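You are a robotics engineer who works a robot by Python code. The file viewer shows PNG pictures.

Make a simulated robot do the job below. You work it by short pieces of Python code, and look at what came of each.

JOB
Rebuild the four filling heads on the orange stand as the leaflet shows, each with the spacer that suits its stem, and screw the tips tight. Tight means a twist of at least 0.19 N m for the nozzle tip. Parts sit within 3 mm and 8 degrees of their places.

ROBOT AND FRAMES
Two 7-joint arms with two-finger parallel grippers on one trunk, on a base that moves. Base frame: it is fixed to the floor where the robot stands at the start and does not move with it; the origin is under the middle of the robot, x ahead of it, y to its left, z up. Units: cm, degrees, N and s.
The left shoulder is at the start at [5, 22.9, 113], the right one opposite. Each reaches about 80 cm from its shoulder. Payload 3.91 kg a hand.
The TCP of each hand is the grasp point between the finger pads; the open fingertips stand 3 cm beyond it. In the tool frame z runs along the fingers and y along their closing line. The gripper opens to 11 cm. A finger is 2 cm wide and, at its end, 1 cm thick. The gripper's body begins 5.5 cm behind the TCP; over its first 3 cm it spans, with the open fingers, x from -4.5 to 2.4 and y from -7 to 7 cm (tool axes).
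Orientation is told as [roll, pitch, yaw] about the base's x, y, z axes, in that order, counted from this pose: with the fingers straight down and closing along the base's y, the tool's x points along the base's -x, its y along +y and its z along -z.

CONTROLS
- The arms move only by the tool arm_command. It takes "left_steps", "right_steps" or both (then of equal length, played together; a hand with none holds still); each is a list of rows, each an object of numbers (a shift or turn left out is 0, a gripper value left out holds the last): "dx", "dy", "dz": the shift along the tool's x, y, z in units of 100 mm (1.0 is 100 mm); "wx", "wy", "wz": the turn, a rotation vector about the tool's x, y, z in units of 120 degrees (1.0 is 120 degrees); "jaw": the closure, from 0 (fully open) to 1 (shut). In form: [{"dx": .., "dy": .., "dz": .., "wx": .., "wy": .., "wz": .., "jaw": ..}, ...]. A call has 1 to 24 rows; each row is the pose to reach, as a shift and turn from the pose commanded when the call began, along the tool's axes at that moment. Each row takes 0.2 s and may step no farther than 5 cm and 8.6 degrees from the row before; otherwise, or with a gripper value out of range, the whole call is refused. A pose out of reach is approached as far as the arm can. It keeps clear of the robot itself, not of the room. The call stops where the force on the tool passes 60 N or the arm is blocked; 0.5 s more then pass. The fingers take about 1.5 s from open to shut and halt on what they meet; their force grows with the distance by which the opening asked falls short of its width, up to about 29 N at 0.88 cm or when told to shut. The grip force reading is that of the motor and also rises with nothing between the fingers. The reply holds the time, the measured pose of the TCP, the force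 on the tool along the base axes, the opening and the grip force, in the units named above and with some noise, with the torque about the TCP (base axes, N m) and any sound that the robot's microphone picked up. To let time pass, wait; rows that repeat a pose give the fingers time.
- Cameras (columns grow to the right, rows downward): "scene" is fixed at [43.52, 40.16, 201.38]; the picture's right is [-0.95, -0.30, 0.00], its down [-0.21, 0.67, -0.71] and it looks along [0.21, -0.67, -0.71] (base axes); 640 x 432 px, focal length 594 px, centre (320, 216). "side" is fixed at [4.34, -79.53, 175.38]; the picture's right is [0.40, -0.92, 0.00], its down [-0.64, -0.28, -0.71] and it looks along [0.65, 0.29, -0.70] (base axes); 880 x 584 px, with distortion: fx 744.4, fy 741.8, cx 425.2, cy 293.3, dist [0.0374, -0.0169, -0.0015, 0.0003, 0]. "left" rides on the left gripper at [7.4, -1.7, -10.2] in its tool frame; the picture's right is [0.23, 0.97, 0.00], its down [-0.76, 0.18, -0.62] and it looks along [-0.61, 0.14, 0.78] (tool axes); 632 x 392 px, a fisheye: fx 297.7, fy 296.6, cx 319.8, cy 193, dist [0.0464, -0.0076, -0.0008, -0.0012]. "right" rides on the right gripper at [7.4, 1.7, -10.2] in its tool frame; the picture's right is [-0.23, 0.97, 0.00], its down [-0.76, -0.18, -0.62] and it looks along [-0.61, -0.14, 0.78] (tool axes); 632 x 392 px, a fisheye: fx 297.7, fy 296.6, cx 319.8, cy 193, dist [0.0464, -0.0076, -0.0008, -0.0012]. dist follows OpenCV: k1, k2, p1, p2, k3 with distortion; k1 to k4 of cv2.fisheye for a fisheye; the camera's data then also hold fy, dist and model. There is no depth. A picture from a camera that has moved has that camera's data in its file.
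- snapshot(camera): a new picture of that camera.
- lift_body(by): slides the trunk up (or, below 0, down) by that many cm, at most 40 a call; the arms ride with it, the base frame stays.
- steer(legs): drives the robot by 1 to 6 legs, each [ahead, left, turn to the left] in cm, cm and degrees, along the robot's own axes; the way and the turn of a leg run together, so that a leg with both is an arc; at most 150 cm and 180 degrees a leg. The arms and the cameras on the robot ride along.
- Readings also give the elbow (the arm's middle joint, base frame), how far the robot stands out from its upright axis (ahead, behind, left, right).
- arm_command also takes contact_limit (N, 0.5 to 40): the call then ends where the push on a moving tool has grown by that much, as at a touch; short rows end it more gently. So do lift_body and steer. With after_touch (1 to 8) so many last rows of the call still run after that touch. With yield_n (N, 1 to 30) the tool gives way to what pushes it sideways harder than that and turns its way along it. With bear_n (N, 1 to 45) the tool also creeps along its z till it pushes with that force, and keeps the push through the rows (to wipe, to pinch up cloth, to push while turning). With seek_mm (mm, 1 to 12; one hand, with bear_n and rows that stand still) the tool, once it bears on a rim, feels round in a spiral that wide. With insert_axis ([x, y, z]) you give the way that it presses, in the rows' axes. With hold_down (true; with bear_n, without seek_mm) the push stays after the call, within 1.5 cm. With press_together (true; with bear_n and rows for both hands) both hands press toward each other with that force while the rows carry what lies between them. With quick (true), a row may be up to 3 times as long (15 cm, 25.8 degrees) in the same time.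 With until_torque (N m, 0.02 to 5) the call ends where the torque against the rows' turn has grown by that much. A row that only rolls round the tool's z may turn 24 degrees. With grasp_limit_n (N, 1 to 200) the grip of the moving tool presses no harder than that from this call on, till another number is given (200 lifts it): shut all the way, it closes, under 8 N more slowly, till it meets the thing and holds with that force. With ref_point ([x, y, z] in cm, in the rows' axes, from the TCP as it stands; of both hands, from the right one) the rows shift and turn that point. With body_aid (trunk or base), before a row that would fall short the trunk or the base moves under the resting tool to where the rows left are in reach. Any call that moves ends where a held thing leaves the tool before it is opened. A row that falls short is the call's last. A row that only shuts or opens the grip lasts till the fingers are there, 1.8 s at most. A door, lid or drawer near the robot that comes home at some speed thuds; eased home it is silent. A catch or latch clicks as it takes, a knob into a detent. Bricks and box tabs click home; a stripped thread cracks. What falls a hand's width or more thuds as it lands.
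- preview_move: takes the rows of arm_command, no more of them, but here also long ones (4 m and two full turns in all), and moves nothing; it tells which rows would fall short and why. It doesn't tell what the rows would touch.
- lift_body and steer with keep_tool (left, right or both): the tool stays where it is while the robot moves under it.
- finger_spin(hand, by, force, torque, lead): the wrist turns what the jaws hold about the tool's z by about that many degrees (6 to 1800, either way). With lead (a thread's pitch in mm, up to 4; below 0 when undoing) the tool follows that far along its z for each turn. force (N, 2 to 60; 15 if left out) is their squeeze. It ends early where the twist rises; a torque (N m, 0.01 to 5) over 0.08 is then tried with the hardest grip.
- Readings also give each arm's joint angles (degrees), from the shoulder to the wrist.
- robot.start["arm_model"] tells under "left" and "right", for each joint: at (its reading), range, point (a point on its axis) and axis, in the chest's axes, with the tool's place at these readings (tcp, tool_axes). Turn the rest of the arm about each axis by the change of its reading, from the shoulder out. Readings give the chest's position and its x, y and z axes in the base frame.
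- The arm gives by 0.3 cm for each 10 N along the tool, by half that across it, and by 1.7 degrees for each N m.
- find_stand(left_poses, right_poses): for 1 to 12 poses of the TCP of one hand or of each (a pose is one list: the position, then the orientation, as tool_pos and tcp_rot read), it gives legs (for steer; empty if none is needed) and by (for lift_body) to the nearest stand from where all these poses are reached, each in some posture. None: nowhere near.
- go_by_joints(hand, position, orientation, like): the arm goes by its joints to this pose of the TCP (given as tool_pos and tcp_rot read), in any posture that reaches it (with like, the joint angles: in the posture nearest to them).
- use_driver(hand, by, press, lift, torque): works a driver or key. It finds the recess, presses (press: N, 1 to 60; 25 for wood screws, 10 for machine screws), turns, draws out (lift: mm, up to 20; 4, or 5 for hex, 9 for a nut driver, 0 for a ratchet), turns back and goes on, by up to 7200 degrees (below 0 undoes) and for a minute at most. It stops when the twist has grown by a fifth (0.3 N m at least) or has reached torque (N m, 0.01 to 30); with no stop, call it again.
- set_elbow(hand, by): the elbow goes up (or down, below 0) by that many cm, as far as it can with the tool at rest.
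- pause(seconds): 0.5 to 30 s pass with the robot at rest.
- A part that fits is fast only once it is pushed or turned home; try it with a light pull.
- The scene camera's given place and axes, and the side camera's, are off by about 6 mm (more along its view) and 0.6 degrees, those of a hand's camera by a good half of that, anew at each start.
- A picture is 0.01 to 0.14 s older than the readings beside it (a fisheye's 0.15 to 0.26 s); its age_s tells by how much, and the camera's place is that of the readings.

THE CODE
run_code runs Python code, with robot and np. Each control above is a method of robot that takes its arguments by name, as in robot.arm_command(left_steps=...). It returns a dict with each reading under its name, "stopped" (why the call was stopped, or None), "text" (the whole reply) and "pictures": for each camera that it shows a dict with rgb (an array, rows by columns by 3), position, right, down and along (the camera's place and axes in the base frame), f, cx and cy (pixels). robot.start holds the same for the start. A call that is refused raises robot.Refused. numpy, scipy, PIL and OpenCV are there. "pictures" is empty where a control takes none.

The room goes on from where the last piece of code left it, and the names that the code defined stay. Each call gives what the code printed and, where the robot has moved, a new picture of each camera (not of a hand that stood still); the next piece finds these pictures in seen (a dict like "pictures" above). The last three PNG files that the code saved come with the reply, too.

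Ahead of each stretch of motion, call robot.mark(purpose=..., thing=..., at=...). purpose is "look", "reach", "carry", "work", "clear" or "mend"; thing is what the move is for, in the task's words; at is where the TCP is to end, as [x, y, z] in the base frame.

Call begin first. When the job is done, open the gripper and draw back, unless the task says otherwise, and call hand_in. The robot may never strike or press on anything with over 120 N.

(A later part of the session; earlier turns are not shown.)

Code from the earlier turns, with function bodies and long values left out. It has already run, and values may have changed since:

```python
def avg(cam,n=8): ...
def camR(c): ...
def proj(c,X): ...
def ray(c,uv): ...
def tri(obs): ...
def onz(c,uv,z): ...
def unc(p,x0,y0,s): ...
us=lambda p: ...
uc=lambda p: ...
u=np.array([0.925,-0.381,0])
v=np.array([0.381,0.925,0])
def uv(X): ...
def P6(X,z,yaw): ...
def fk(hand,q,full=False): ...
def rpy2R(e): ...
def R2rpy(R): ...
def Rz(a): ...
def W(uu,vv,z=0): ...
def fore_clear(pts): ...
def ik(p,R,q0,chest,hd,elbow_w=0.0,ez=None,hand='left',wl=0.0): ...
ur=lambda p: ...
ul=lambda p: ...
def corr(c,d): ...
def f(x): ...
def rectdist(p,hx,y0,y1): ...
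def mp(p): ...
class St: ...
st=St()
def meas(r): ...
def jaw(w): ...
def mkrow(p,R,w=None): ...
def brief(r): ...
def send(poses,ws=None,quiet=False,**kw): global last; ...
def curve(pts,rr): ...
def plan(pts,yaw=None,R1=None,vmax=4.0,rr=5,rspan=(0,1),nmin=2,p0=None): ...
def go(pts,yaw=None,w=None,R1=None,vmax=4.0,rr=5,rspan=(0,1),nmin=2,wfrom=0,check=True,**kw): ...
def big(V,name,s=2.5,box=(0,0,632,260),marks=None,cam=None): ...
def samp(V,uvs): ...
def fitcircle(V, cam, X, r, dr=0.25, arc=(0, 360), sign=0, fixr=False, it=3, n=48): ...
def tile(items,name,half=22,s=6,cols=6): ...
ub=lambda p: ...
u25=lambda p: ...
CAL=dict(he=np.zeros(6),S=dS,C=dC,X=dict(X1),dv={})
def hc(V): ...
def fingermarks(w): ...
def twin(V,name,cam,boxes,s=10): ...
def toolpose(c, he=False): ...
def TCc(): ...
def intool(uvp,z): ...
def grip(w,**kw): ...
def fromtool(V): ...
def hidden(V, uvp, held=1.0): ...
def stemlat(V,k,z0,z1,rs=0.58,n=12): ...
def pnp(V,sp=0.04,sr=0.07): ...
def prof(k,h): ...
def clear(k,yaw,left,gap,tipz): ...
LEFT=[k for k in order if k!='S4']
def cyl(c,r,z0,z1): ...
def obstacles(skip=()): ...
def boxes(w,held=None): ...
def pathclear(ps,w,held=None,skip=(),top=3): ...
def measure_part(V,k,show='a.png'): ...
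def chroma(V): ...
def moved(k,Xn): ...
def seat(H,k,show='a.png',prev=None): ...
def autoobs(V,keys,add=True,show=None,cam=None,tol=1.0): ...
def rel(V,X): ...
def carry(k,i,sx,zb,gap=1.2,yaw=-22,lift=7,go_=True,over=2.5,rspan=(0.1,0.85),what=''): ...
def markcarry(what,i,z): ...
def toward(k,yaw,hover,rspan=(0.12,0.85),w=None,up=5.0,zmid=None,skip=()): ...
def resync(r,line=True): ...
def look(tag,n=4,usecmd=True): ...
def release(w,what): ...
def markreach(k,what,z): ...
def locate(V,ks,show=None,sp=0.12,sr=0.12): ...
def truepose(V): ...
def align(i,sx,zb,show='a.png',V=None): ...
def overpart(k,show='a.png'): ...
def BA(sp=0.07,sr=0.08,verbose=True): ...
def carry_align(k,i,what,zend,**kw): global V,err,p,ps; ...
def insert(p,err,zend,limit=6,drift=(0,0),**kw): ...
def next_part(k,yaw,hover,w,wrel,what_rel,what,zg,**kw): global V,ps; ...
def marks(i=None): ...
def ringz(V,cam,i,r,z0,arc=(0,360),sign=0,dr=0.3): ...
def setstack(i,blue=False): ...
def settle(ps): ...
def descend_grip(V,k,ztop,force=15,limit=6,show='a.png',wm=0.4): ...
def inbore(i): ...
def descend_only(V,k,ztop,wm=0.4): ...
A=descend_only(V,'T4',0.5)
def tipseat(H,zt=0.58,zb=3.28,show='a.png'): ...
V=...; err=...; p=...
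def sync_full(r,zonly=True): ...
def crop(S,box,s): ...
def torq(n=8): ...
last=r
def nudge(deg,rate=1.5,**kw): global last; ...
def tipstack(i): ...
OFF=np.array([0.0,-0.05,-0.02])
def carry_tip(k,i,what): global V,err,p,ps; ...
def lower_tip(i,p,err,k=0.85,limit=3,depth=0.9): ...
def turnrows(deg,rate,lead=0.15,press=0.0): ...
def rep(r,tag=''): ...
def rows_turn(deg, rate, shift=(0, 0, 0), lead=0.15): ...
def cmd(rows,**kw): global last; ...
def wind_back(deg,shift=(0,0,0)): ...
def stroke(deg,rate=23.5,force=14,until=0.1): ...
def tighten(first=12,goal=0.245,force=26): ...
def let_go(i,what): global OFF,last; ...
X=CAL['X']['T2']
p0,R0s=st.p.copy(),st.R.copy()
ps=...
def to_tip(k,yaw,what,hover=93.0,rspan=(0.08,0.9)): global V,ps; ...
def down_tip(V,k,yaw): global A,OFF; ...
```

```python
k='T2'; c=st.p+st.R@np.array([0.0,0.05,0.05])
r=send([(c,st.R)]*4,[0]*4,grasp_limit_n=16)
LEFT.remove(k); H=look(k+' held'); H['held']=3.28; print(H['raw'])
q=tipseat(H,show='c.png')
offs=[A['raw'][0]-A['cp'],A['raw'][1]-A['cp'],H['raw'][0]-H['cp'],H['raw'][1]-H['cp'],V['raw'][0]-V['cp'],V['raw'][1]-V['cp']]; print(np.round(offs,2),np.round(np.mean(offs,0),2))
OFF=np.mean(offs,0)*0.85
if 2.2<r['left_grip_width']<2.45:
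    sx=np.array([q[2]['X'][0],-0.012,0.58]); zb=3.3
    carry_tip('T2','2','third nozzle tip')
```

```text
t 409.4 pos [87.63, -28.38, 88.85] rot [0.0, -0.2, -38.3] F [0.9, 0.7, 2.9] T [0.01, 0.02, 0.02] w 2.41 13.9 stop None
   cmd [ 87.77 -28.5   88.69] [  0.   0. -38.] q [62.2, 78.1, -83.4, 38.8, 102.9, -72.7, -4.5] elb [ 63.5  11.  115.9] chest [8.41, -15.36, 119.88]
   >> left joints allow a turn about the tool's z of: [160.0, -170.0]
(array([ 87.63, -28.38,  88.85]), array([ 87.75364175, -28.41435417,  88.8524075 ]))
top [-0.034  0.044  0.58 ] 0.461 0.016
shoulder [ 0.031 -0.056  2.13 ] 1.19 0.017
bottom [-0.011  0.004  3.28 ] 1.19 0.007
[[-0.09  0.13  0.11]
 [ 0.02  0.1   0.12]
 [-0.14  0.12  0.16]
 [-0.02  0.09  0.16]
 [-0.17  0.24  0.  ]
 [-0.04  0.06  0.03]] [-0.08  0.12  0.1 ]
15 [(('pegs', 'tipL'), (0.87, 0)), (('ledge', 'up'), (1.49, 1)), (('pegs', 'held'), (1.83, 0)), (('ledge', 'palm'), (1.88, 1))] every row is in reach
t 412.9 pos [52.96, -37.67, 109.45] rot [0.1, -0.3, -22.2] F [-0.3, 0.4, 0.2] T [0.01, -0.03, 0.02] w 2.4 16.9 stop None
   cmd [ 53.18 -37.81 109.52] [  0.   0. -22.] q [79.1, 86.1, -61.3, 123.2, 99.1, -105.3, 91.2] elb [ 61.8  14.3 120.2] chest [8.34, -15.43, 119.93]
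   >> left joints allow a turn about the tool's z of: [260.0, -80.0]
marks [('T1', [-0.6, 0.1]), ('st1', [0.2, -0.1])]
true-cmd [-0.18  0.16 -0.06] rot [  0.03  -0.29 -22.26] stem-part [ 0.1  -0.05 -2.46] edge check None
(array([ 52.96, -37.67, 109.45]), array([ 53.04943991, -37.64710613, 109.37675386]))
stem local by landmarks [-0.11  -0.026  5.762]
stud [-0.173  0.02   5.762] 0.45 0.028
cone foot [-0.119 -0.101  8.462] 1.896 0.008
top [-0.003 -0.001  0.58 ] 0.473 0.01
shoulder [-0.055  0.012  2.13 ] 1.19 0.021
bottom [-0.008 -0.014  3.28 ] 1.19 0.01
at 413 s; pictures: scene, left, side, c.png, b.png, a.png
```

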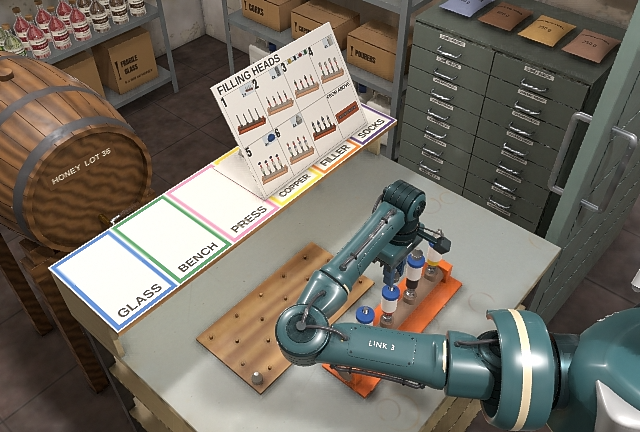

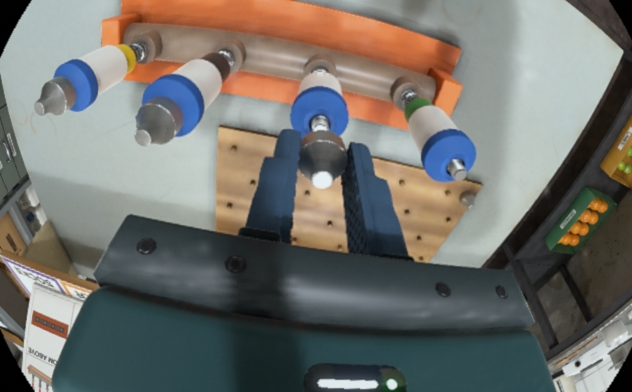

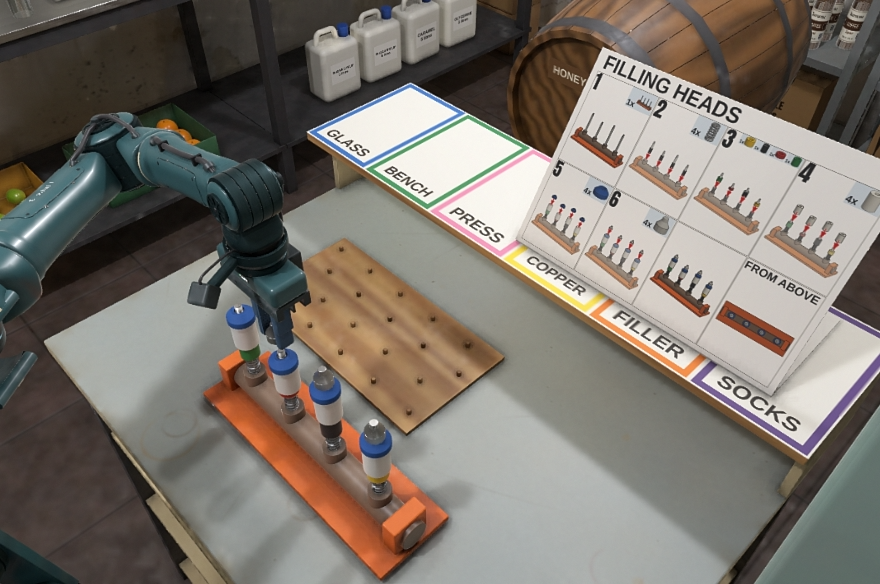

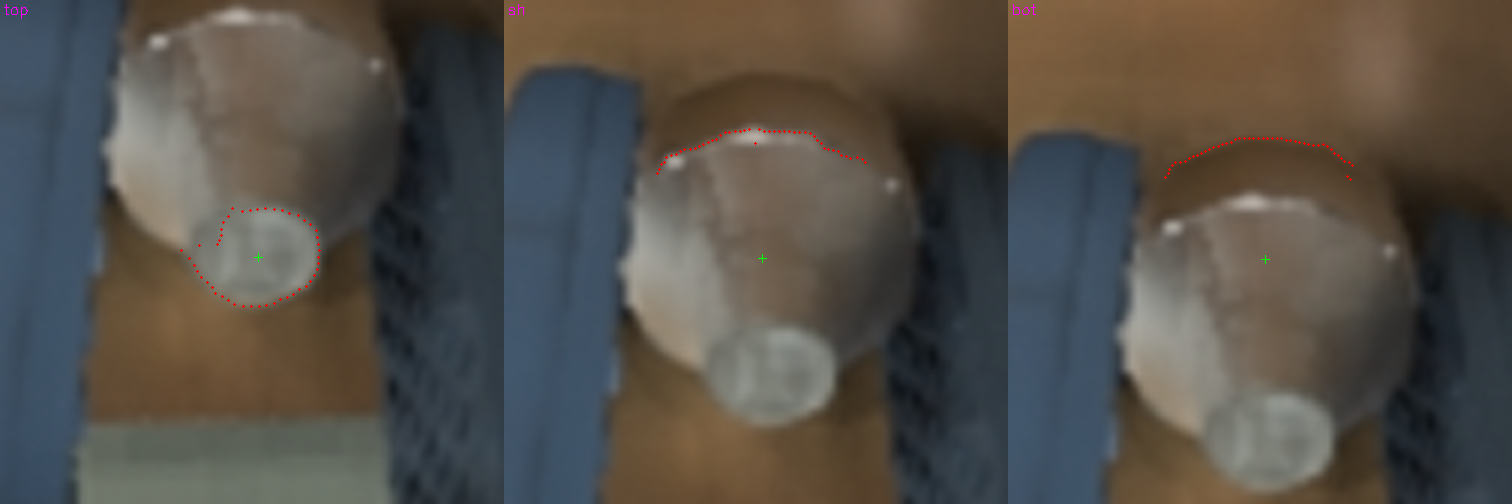

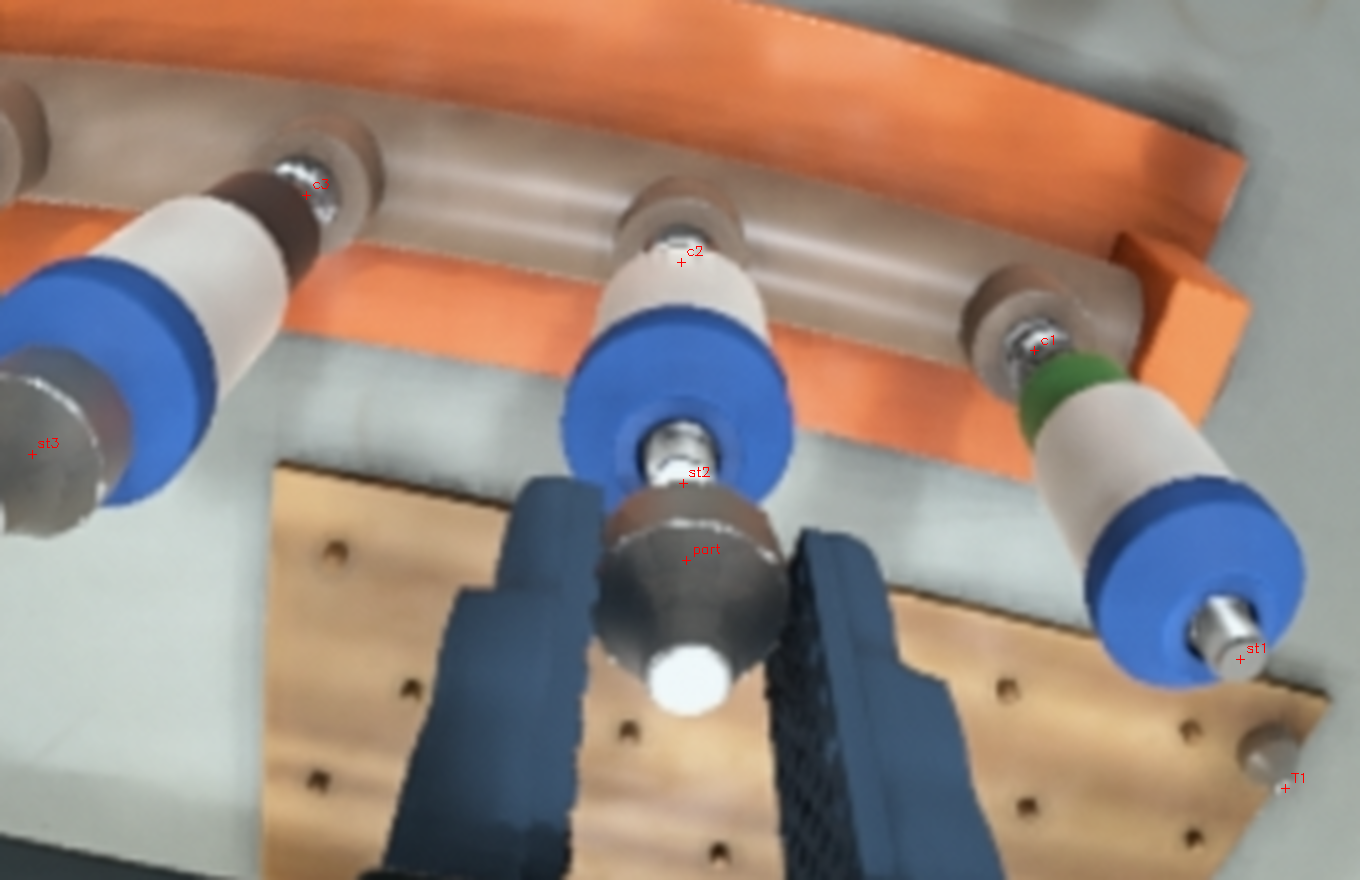

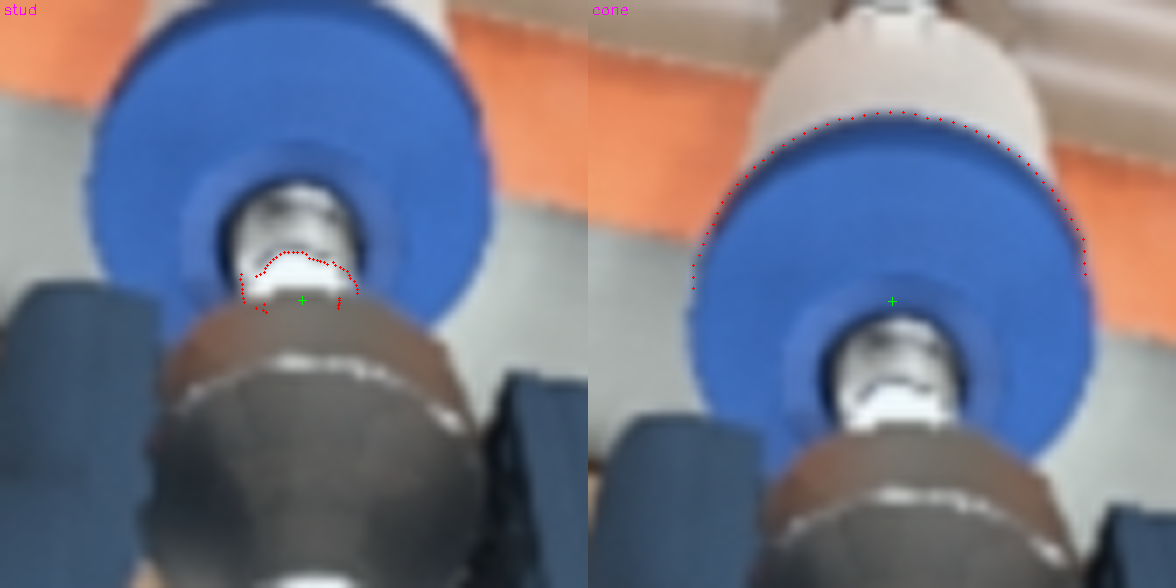

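```python
err=np.array([0.08,-0.08,err[2]])
V2,loc=lower_tip('2',p,err,k=1.0)
```

```text
t 415.9 pos [53.14, -37.76, 106.6] rot [0.1, -0.4, -22.2] F [0.6, 0.2, 1.1] T [-0.01, 0.01, 0.02] w 2.4 17.4 stop stopped in row 12 (left hand): the force on the tool changed by as much as was asked; the commanded pose now lies on the row's line, as far along as the tool got
   cmd [ 53.26 -37.89 106.16] [  0.   0. -22.] q [75.3, 87.6, -63.7, 124.4, 95.8, -99.9, 90.2] elb [ 61.1  15.  120. ] chest [8.34, -15.42, 119.93]
   >> left joints allow a turn about the tool's z of: [260.0, -80.0]
   >> stopped in row 12 (left hand): the force on the tool changed by as much as was asked; the commanded pose now lies on the row's line, as far along as the tool got
   resync [ 53.26 -37.89 106.52]
rim below stud top by 0.54
[('T1', [-0.0, -0.1]), ('st1', [-0.0, -0.0])] [ 53.06 -37.78 106.46] [-0.2   0.11 -0.06] [  0.03  -0.37 -22.25] stem local [-0.01  0.08  2.76]
top [-0.006 -0.017  0.58 ] 0.48 0.01
shoulder [-0.054  0.007  2.13 ] 1.19 0.022
bottom [ 0.013 -0.037  3.28 ] 1.19 0.004
at 416 s; pictures: scene, left, side
```

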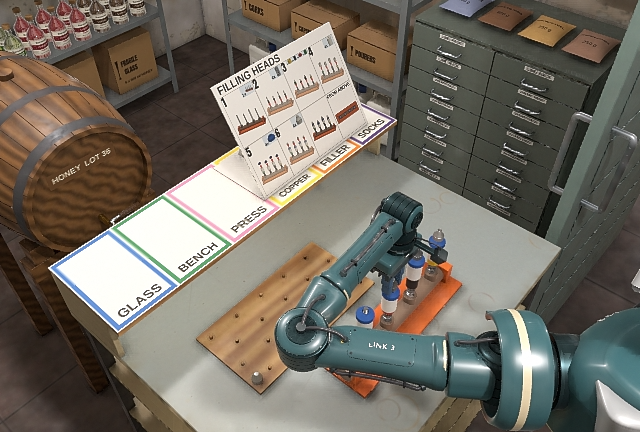

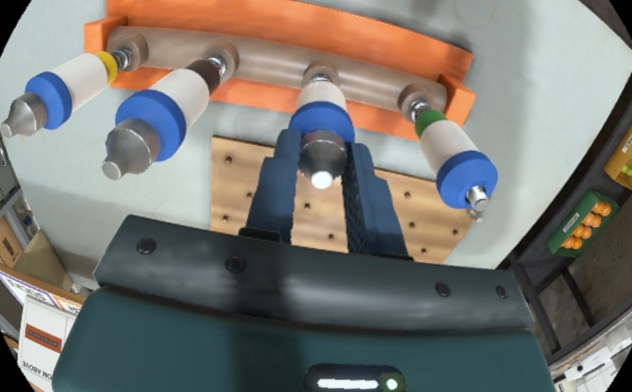

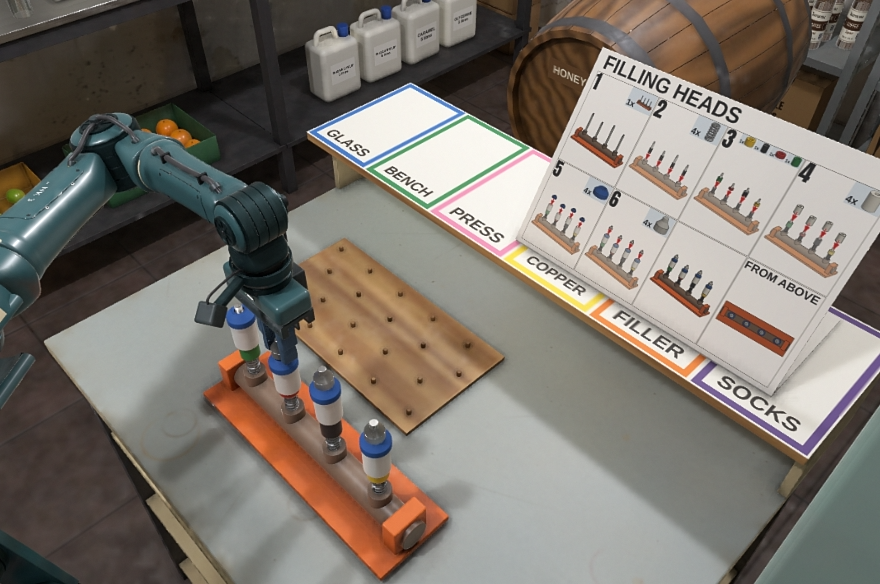

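```python
def run_down(i,what,shift=(0,0,-0.03)):
    s=CAL['X']['st'+i]; robot.mark(purpose='work',thing=what,at=[float(s[0]),float(s[1]),float(s[2]+2.28)])
    first=last['left_joint angles'][6]+157
    r=cmd(rows_turn(first,23.5,shift=shift),until_torque=0.1,grasp_limit_n=14); rep(r,'stroke 1 (%d)'%first)
    ok=lambda r:not r['stopped'] and abs(r['left_wrist_force'][2])<3.5 and np.hypot(*r['left_wrist_force'][:2])<6
    if not ok(r): return r
    for j in (2,3):
        r=wind_back(315); rep(r,'back')
        if r['stopped']: return r
        r=stroke(315); rep(r,'stroke %d'%j)
        if not ok(r): return r
    r=wind_back(315); rep(r,'back')
    if r['stopped']: return r
    r=stroke(300,rate=13.7,until=0.1); rep(r,'stroke 4'); return r
r=run_down('2','third nozzle tip')
```

```text
stroke 1 (247) t 418.6 pos [53.06, -37.71, 106.31] rot [0.0, 0.1, 90.7] j7 -156.9 F [0.0, 0.2, -1.0] T [0.0, 0.02, 0.01] w 2.4 14.4 elb [62.51, -9.75, 119.75] ["left joints allow a turn about the tool's z of: [10.0, -320.0]"]
back t 422.4 pos [53.03, -37.71, 106.31] rot [-0.2, -0.1, 45.9] j7 158.6 F [-0.6, 0.5, 0.3] T [-0.01, -0.02, 0.01] w 3.06 0.0 elb [62.26, -10.12, 119.53] ["left joints allow a turn about the tool's z of: [330.0, -10.0]"]
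stroke 2 t 426.5 pos [53.09, -37.7, 106.19] rot [0.1, -0.1, 90.6] j7 -157.0 F [0.3, -1.0, 0.2] T [-0.06, -0.03, 0.01] w 2.38 13.7 elb [62.65, -9.71, 119.35] ["left joints allow a turn about the tool's z of: [10.0, -320.0]"]
back t 430.4 pos [53.14, -37.66, 106.2] rot [0.0, -0.1, 45.8] j7 158.3 F [0.4, -0.1, 0.5] T [-0.02, -0.02, 0.0] w 3.09 0.1 elb [62.08, -9.69, 119.04] ["left joints allow a turn about the tool's z of: [330.0, -10.0]"]
stroke 3 t 434.5 pos [53.03, -37.57, 106.02] rot [0.1, 0.1, 90.4] j7 -157.3 F [-3.2, -1.1, -0.3] T [-0.04, -0.03, 0.01] w 2.35 13.6 elb [62.25, -9.48, 119.33] ["left joints allow a turn about the tool's z of: [10.0, -320.0]"]
back t 438.6 pos [53.29, -37.82, 106.13] rot [0.0, -0.2, 45.7] j7 158.2 F [0.1, 0.7, 0.3] T [-0.01, -0.02, -0.01] w 3.07 0.0 elb [62.34, -9.99, 118.91] ["left joints allow a turn about the tool's z of: [330.0, -10.0]"]
stroke 4 t 442.9 pos [53.21, -37.65, 105.98] rot [0.1, -0.2, -150.5] j7 -38.2 F [0.5, -0.8, 0.5] T [-0.01, 0.03, -0.05] w 2.33 12.5 elb [62.39, -9.53, 119.18] ["left joints allow a turn about the tool's z of: [130.0, -210.0]", 'stopped in row 18 (left hand): the torque grew by the amount asked; the commanded pose is now the measured one']
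at 443 s; pictures: scene, left, side
```

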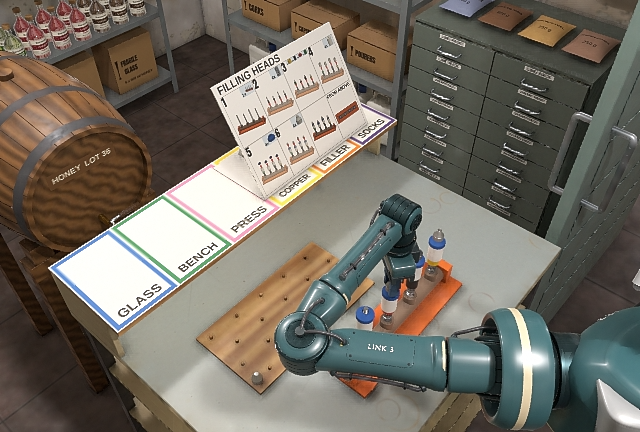

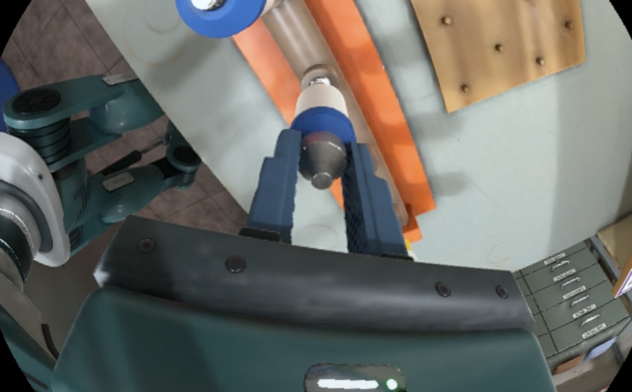

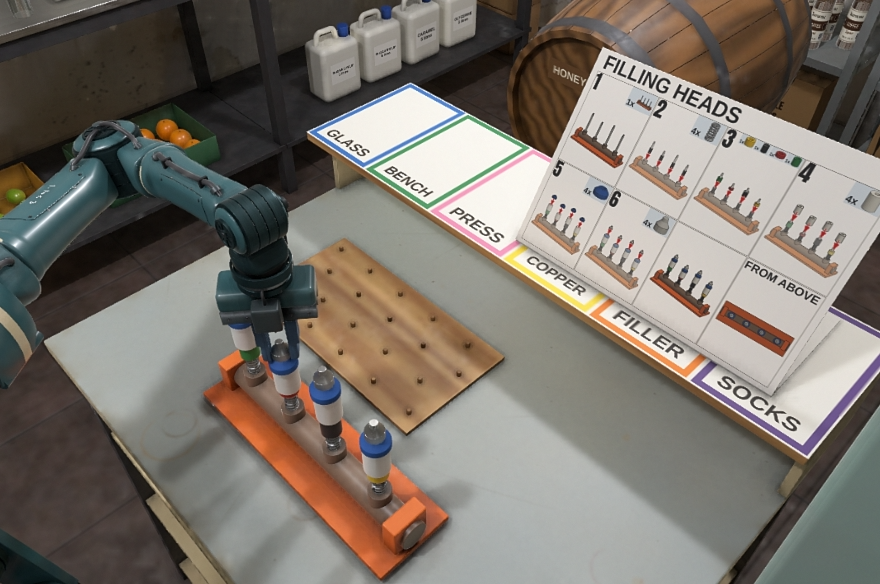

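```python
def tighten(first=14,goal=0.255):
    r=cmd([dict(jaw=1.0)]+[dict(wz=first*(j+1)/4/120) for j in range(4)],grasp_limit_n=200); rep(r,'tighten')
    for j in range(5):
        if r['left_wrist_torque'][2]>=goal or r['stopped']: break
        r=cmd([dict(wz=4*(j+1)/2/120) for j in range(2)]); rep(r,'more')
    return r
r=tighten()
```

```text
tighten t 444.2 pos [53.2, -37.67, 105.98] rot [0.1, -0.1, -163.4] j7 -51.0 F [0.4, 0.8, 0.1] T [-0.03, -0.01, 0.37] w 2.32 28.7 elb [62.46, -9.8, 118.85] ["left joints allow a turn about the tool's z of: [120.0, -220.0]"]
at 444 s; pictures: scene, left, side
```

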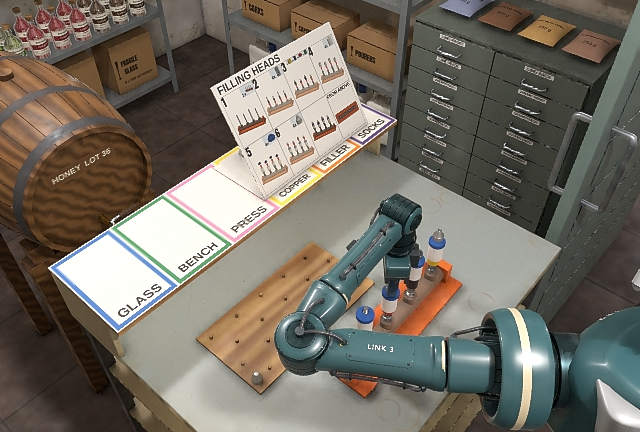

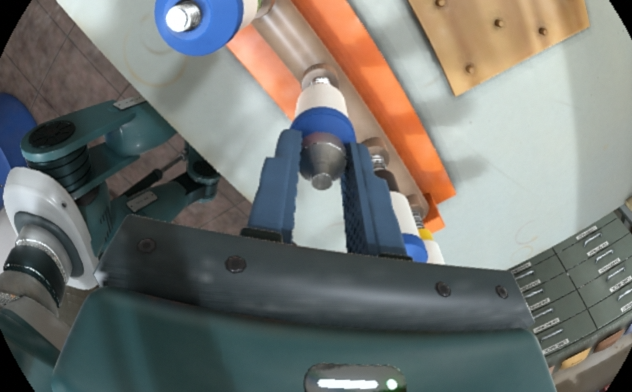

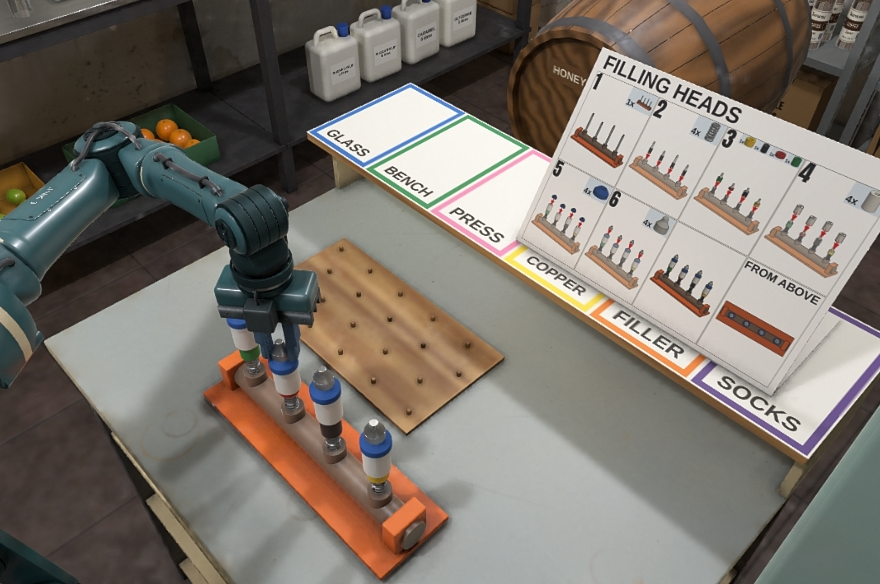

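```python
G4=let_go('2','third nozzle tip'); tipseat(G4,show=None)
to_tip('T1',-88,'fourth nozzle tip')
```

```text
t 444.9 pos [53.16, -37.69, 106.02] rot [0.3, -0.2, -164.0] F [0.2, -0.8, 0.0] T [0.01, -0.03, 0.0] w 3.41 0.1 stop None
   cmd [ 53.11 -37.72 105.99] [   0.3   -0.2 -164.1] q [36.5, 85.8, -24.8, 124.6, 93.9, -101.3, -51.6] elb [ 61.5  14.7 118.8] chest [8.35, -15.32, 120.22]
   >> left joints allow a turn about the tool's z of: [120.0, -220.0]
top [ 0.122 -0.059  0.58 ] 0.415 0.018
shoulder [ 0.039 -0.019  2.13 ] 1.19 0.01
bottom [-0.021 -0.031  3.28 ] 1.19 0.006
14 [(('st2', 'tipL'), (0.5, 0)), (('st2', 'tipR'), (0.52, 0)), (('st2', 'fR'), (1.3, 0)), (('st2', 'fL'), (1.3, 0)), (('T1', 'tipR'), (2.19, 13)), (('T1', 'tipL'), (2.19, 13)), (('st3', 'palm'), (3.95, 0)), (('st3', 'fR'), (4.03, 0))] every row is in reach
t 448.3 pos [76.67, -18.1, 92.93] rot [0.2, -0.2, -88.3] F [0.5, 0.4, 0.2] T [0.01, 0.01, -0.02] w 3.41 0.1 stop None
   cmd [ 76.61 -18.06  93.  ] [  0.   0. -88.] q [41.2, 113.3, -79.7, 91.0, 110.4, -55.2, -40.0] elb [ 54.2  21.7 128.3] chest [8.36, -15.32, 120.22]
   >> left joints allow a turn about the tool's z of: [130.0, -240.0]
marks []
T1 seen-map [-0.    0.09  0.  ] r 0.48 rms 0.012 true-cmd [ 0.02 -0.04 -0.03] local [ 0.15 -0.04  4.75]
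(array([ 76.67, -18.1 ,  92.93]), array([ 76.60903707, -18.15095156,  92.97342325]))
at 448 s; pictures: scene, left, side, a.png
```

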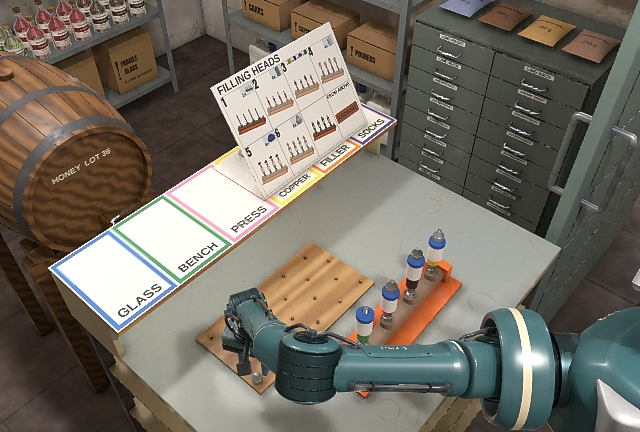

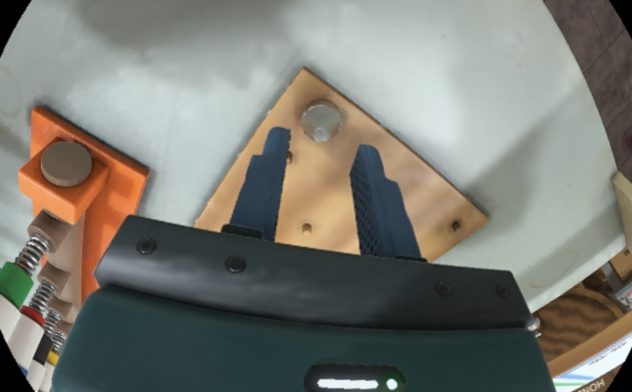

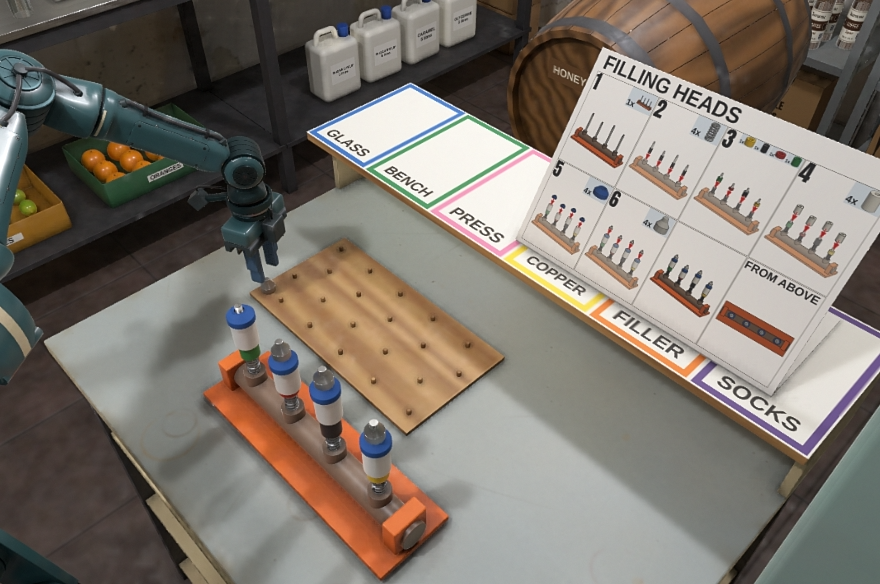

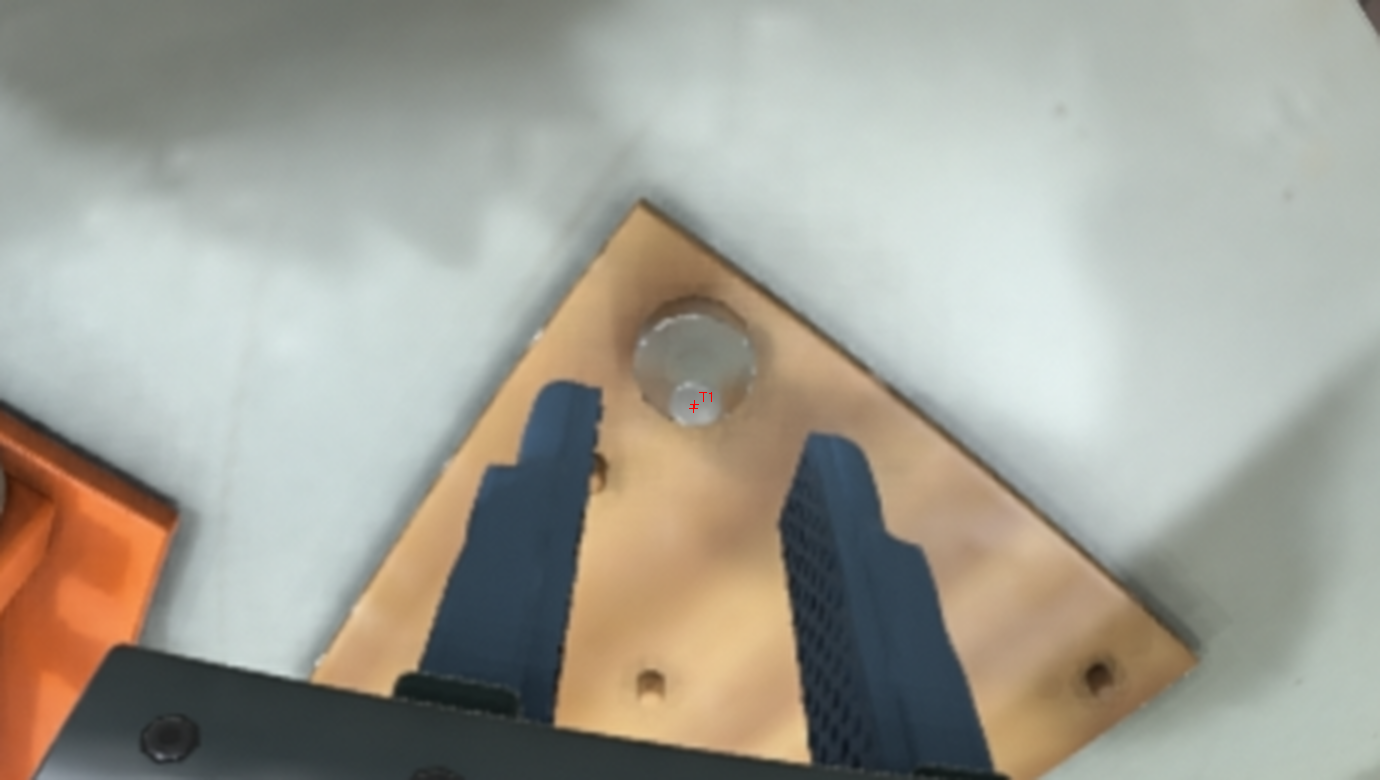

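```python
q=down_tip(V,'T1',-88)
```

```text
top local [ 0.142 -0.036  4.768] 0.483 rot [  0.22  -0.23 -88.37]
t 450.5 pos [76.66, -18.0, 88.77] rot [0.0, 0.4, -87.9] F [0.0, -0.8, 1.1] T [-0.05, 0.0, -0.02] w 3.41 0.1 stop None
   cmd [ 76.59 -17.96  88.78] [  0.   0. -88.] q [40.1, 108.6, -83.9, 87.8, 110.2, -50.2, -39.7] elb [ 55.8  21.1 126.5] chest [8.34, -15.32, 120.22]
   >> left joints allow a turn about the tool's z of: [130.0, -240.0]
(array([ 76.66, -18.  ,  88.77]), array([ 76.75257814, -17.964204  ,  88.81771013]))
top [ 0.004 -0.133  0.58 ] 0.475 0.019
shoulder [ 0.024 -0.129  2.13 ] 1.19 0.008
bottom [-0.027 -0.108  3.28 ] 1.19 0.008
at 451 s; pictures: scene, left, side, a.png
```

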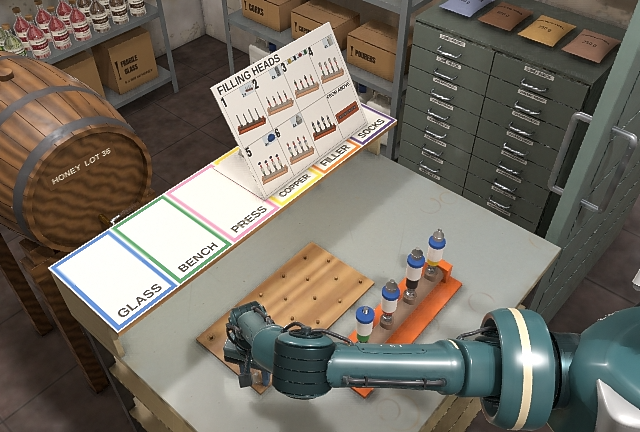

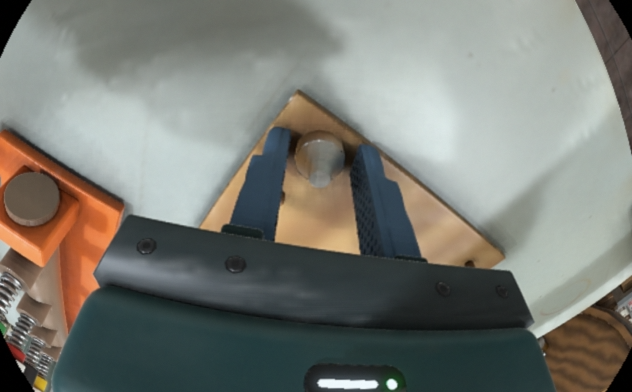

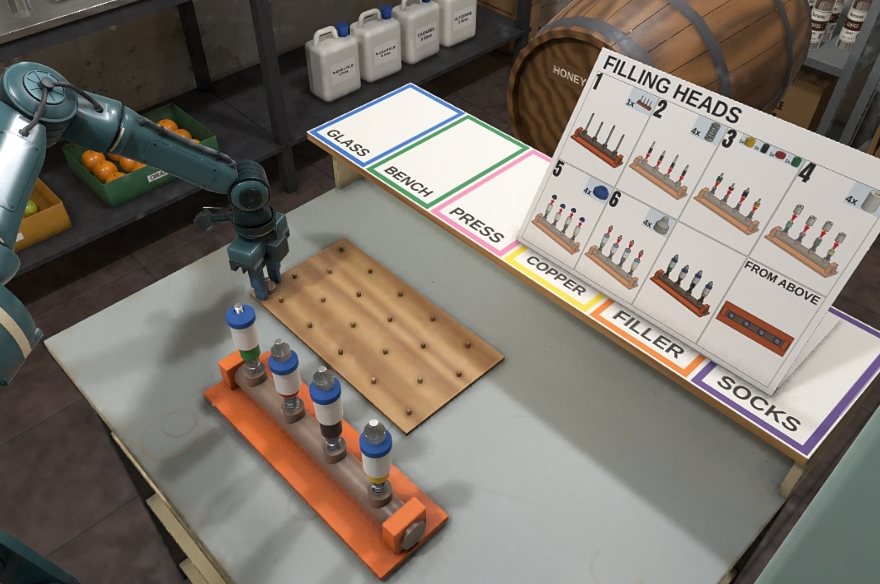

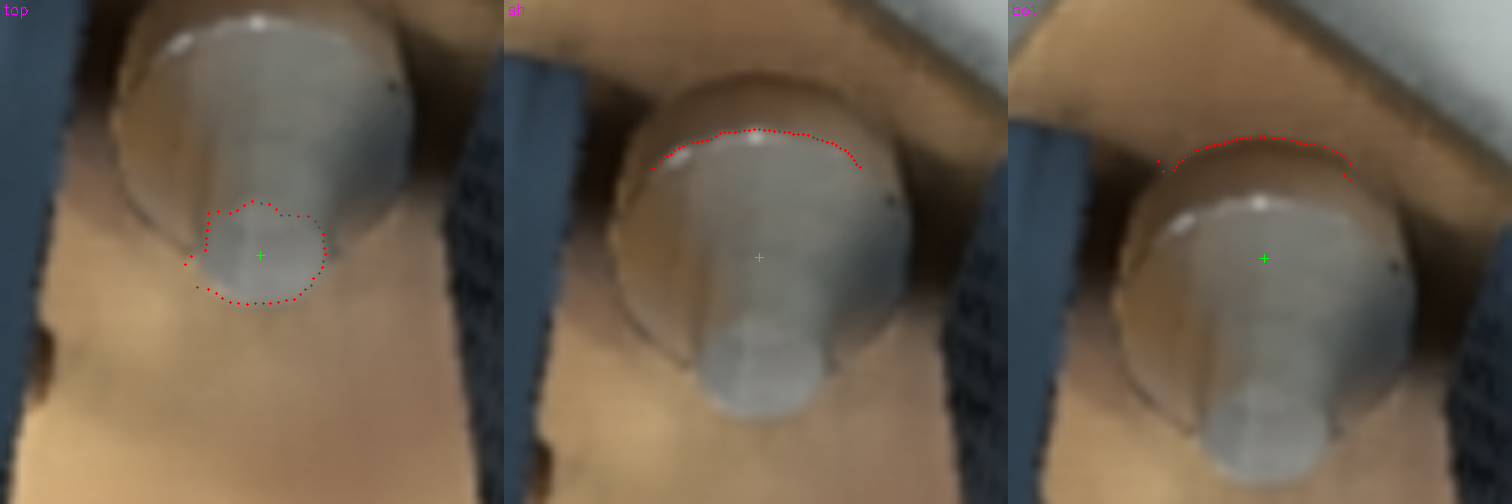

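```python
k='T1'; c=st.p+st.R@np.array([-0.01,-0.1,0.0])
r=send([(c,st.R)]*4,[0]*4,grasp_limit_n=16)
LEFT.remove(k); H=look(k+' held'); H['held']=3.28; print(H['raw'])
q=tipseat(H,show='c.png')
offs=[A['raw'][0]-A['cp'],A['raw'][1]-A['cp'],H['raw'][0]-H['cp'],H['raw'][1]-H['cp'],V['raw'][0]-V['cp'],V['raw'][1]-V['cp']]; print(np.round(offs,2),np.round(np.mean(offs,0),2))
OFF=np.mean(offs,0)*0.85
if 2.2<r['left_grip_width']<2.45:
    sx=np.array([q[2]['X'][0],-0.012,0.58]); zb=3.3
    carry_tip('T1','1','fourth nozzle tip')
```

```text
t 451.4 pos [76.45, -18.04, 88.69] rot [0.0, 0.4, -87.9] F [-0.9, 0.2, -0.6] T [-0.01, -0.03, 0.01] w 2.35 14.0 stop None
   cmd [ 76.49 -17.97  88.78] [  0.   0. -88.] q [40.0, 108.7, -83.8, 88.2, 110.1, -50.2, -39.5] elb [ 56.   21.1 126.8] chest [8.35, -15.32, 120.22]
   >> left joints allow a turn about the tool's z of: [130.0, -240.0]
(array([ 76.45, -18.04,  88.69]), array([ 76.58299128, -18.12027057,  88.97538681]))
top [0.039 0.102 0.58 ] 0.361 0.034
shoulder [-0.046 -0.056  2.13 ] 1.19 0.016
bottom [-6.60e-02  1.00e-03  3.28e+00] 1.19 0.009
[[ 0.07 -0.04 -0.01]
 [ 0.17 -0.01  0.04]
 [-0.04 -0.07 -0.09]
 [ 0.1  -0.15  0.19]
 [ 0.06 -0.04 -0.07]
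 [ 0.   -0.09 -0.03]] [ 0.06 -0.06  0.  ]
14 [(('pegs', 'held'), (2.09, 0)), (('pegs', 'tipL'), (2.12, 0)), (('pegs', 'tipR'), (2.35, 0)), (('st1', 'held'), (2.6, 13))] every row is in reach
t 454.8 pos [56.51, -29.55, 111.29] rot [0.1, 0.1, -21.9] F [-0.5, 0.3, -0.3] T [-0.01, -0.02, 0.0] w 2.35 13.7 stop None
   cmd [ 56.4  -29.29 111.22] [  0.   0. -22.] q [27.5, 131.7, -31.3, 127.3, 121.9, -71.8, 64.3] elb [ 49.6  19.3 138.4] chest [8.35, -15.32, 120.24]
   >> left joints allow a turn about the tool's z of: [250.0, -120.0]
marks []
true-cmd [ 0.14 -0.19  0.04] rot [  0.11   0.09 -21.92] stem-part [-0.09  0.12 -2.63] edge check None
(array([ 56.51, -29.55, 111.29]), array([ 56.65522297, -29.54008136, 111.26383305]))
stem local by landmarks [0.056 0.065 5.932]
stud [-0.073  0.044  5.932] 0.45 0.016
cone foot [-0.024  0.045  8.632] 1.909 0.01
top [-0.081 -0.021  0.58 ] 0.484 0.01
shoulder [-0.124  0.01   2.13 ] 1.19 0.011
bottom [-0.094 -0.014  3.28 ] 1.19 0.008
at 455 s; pictures: scene, left, side, c.png, b.png, a.png
```

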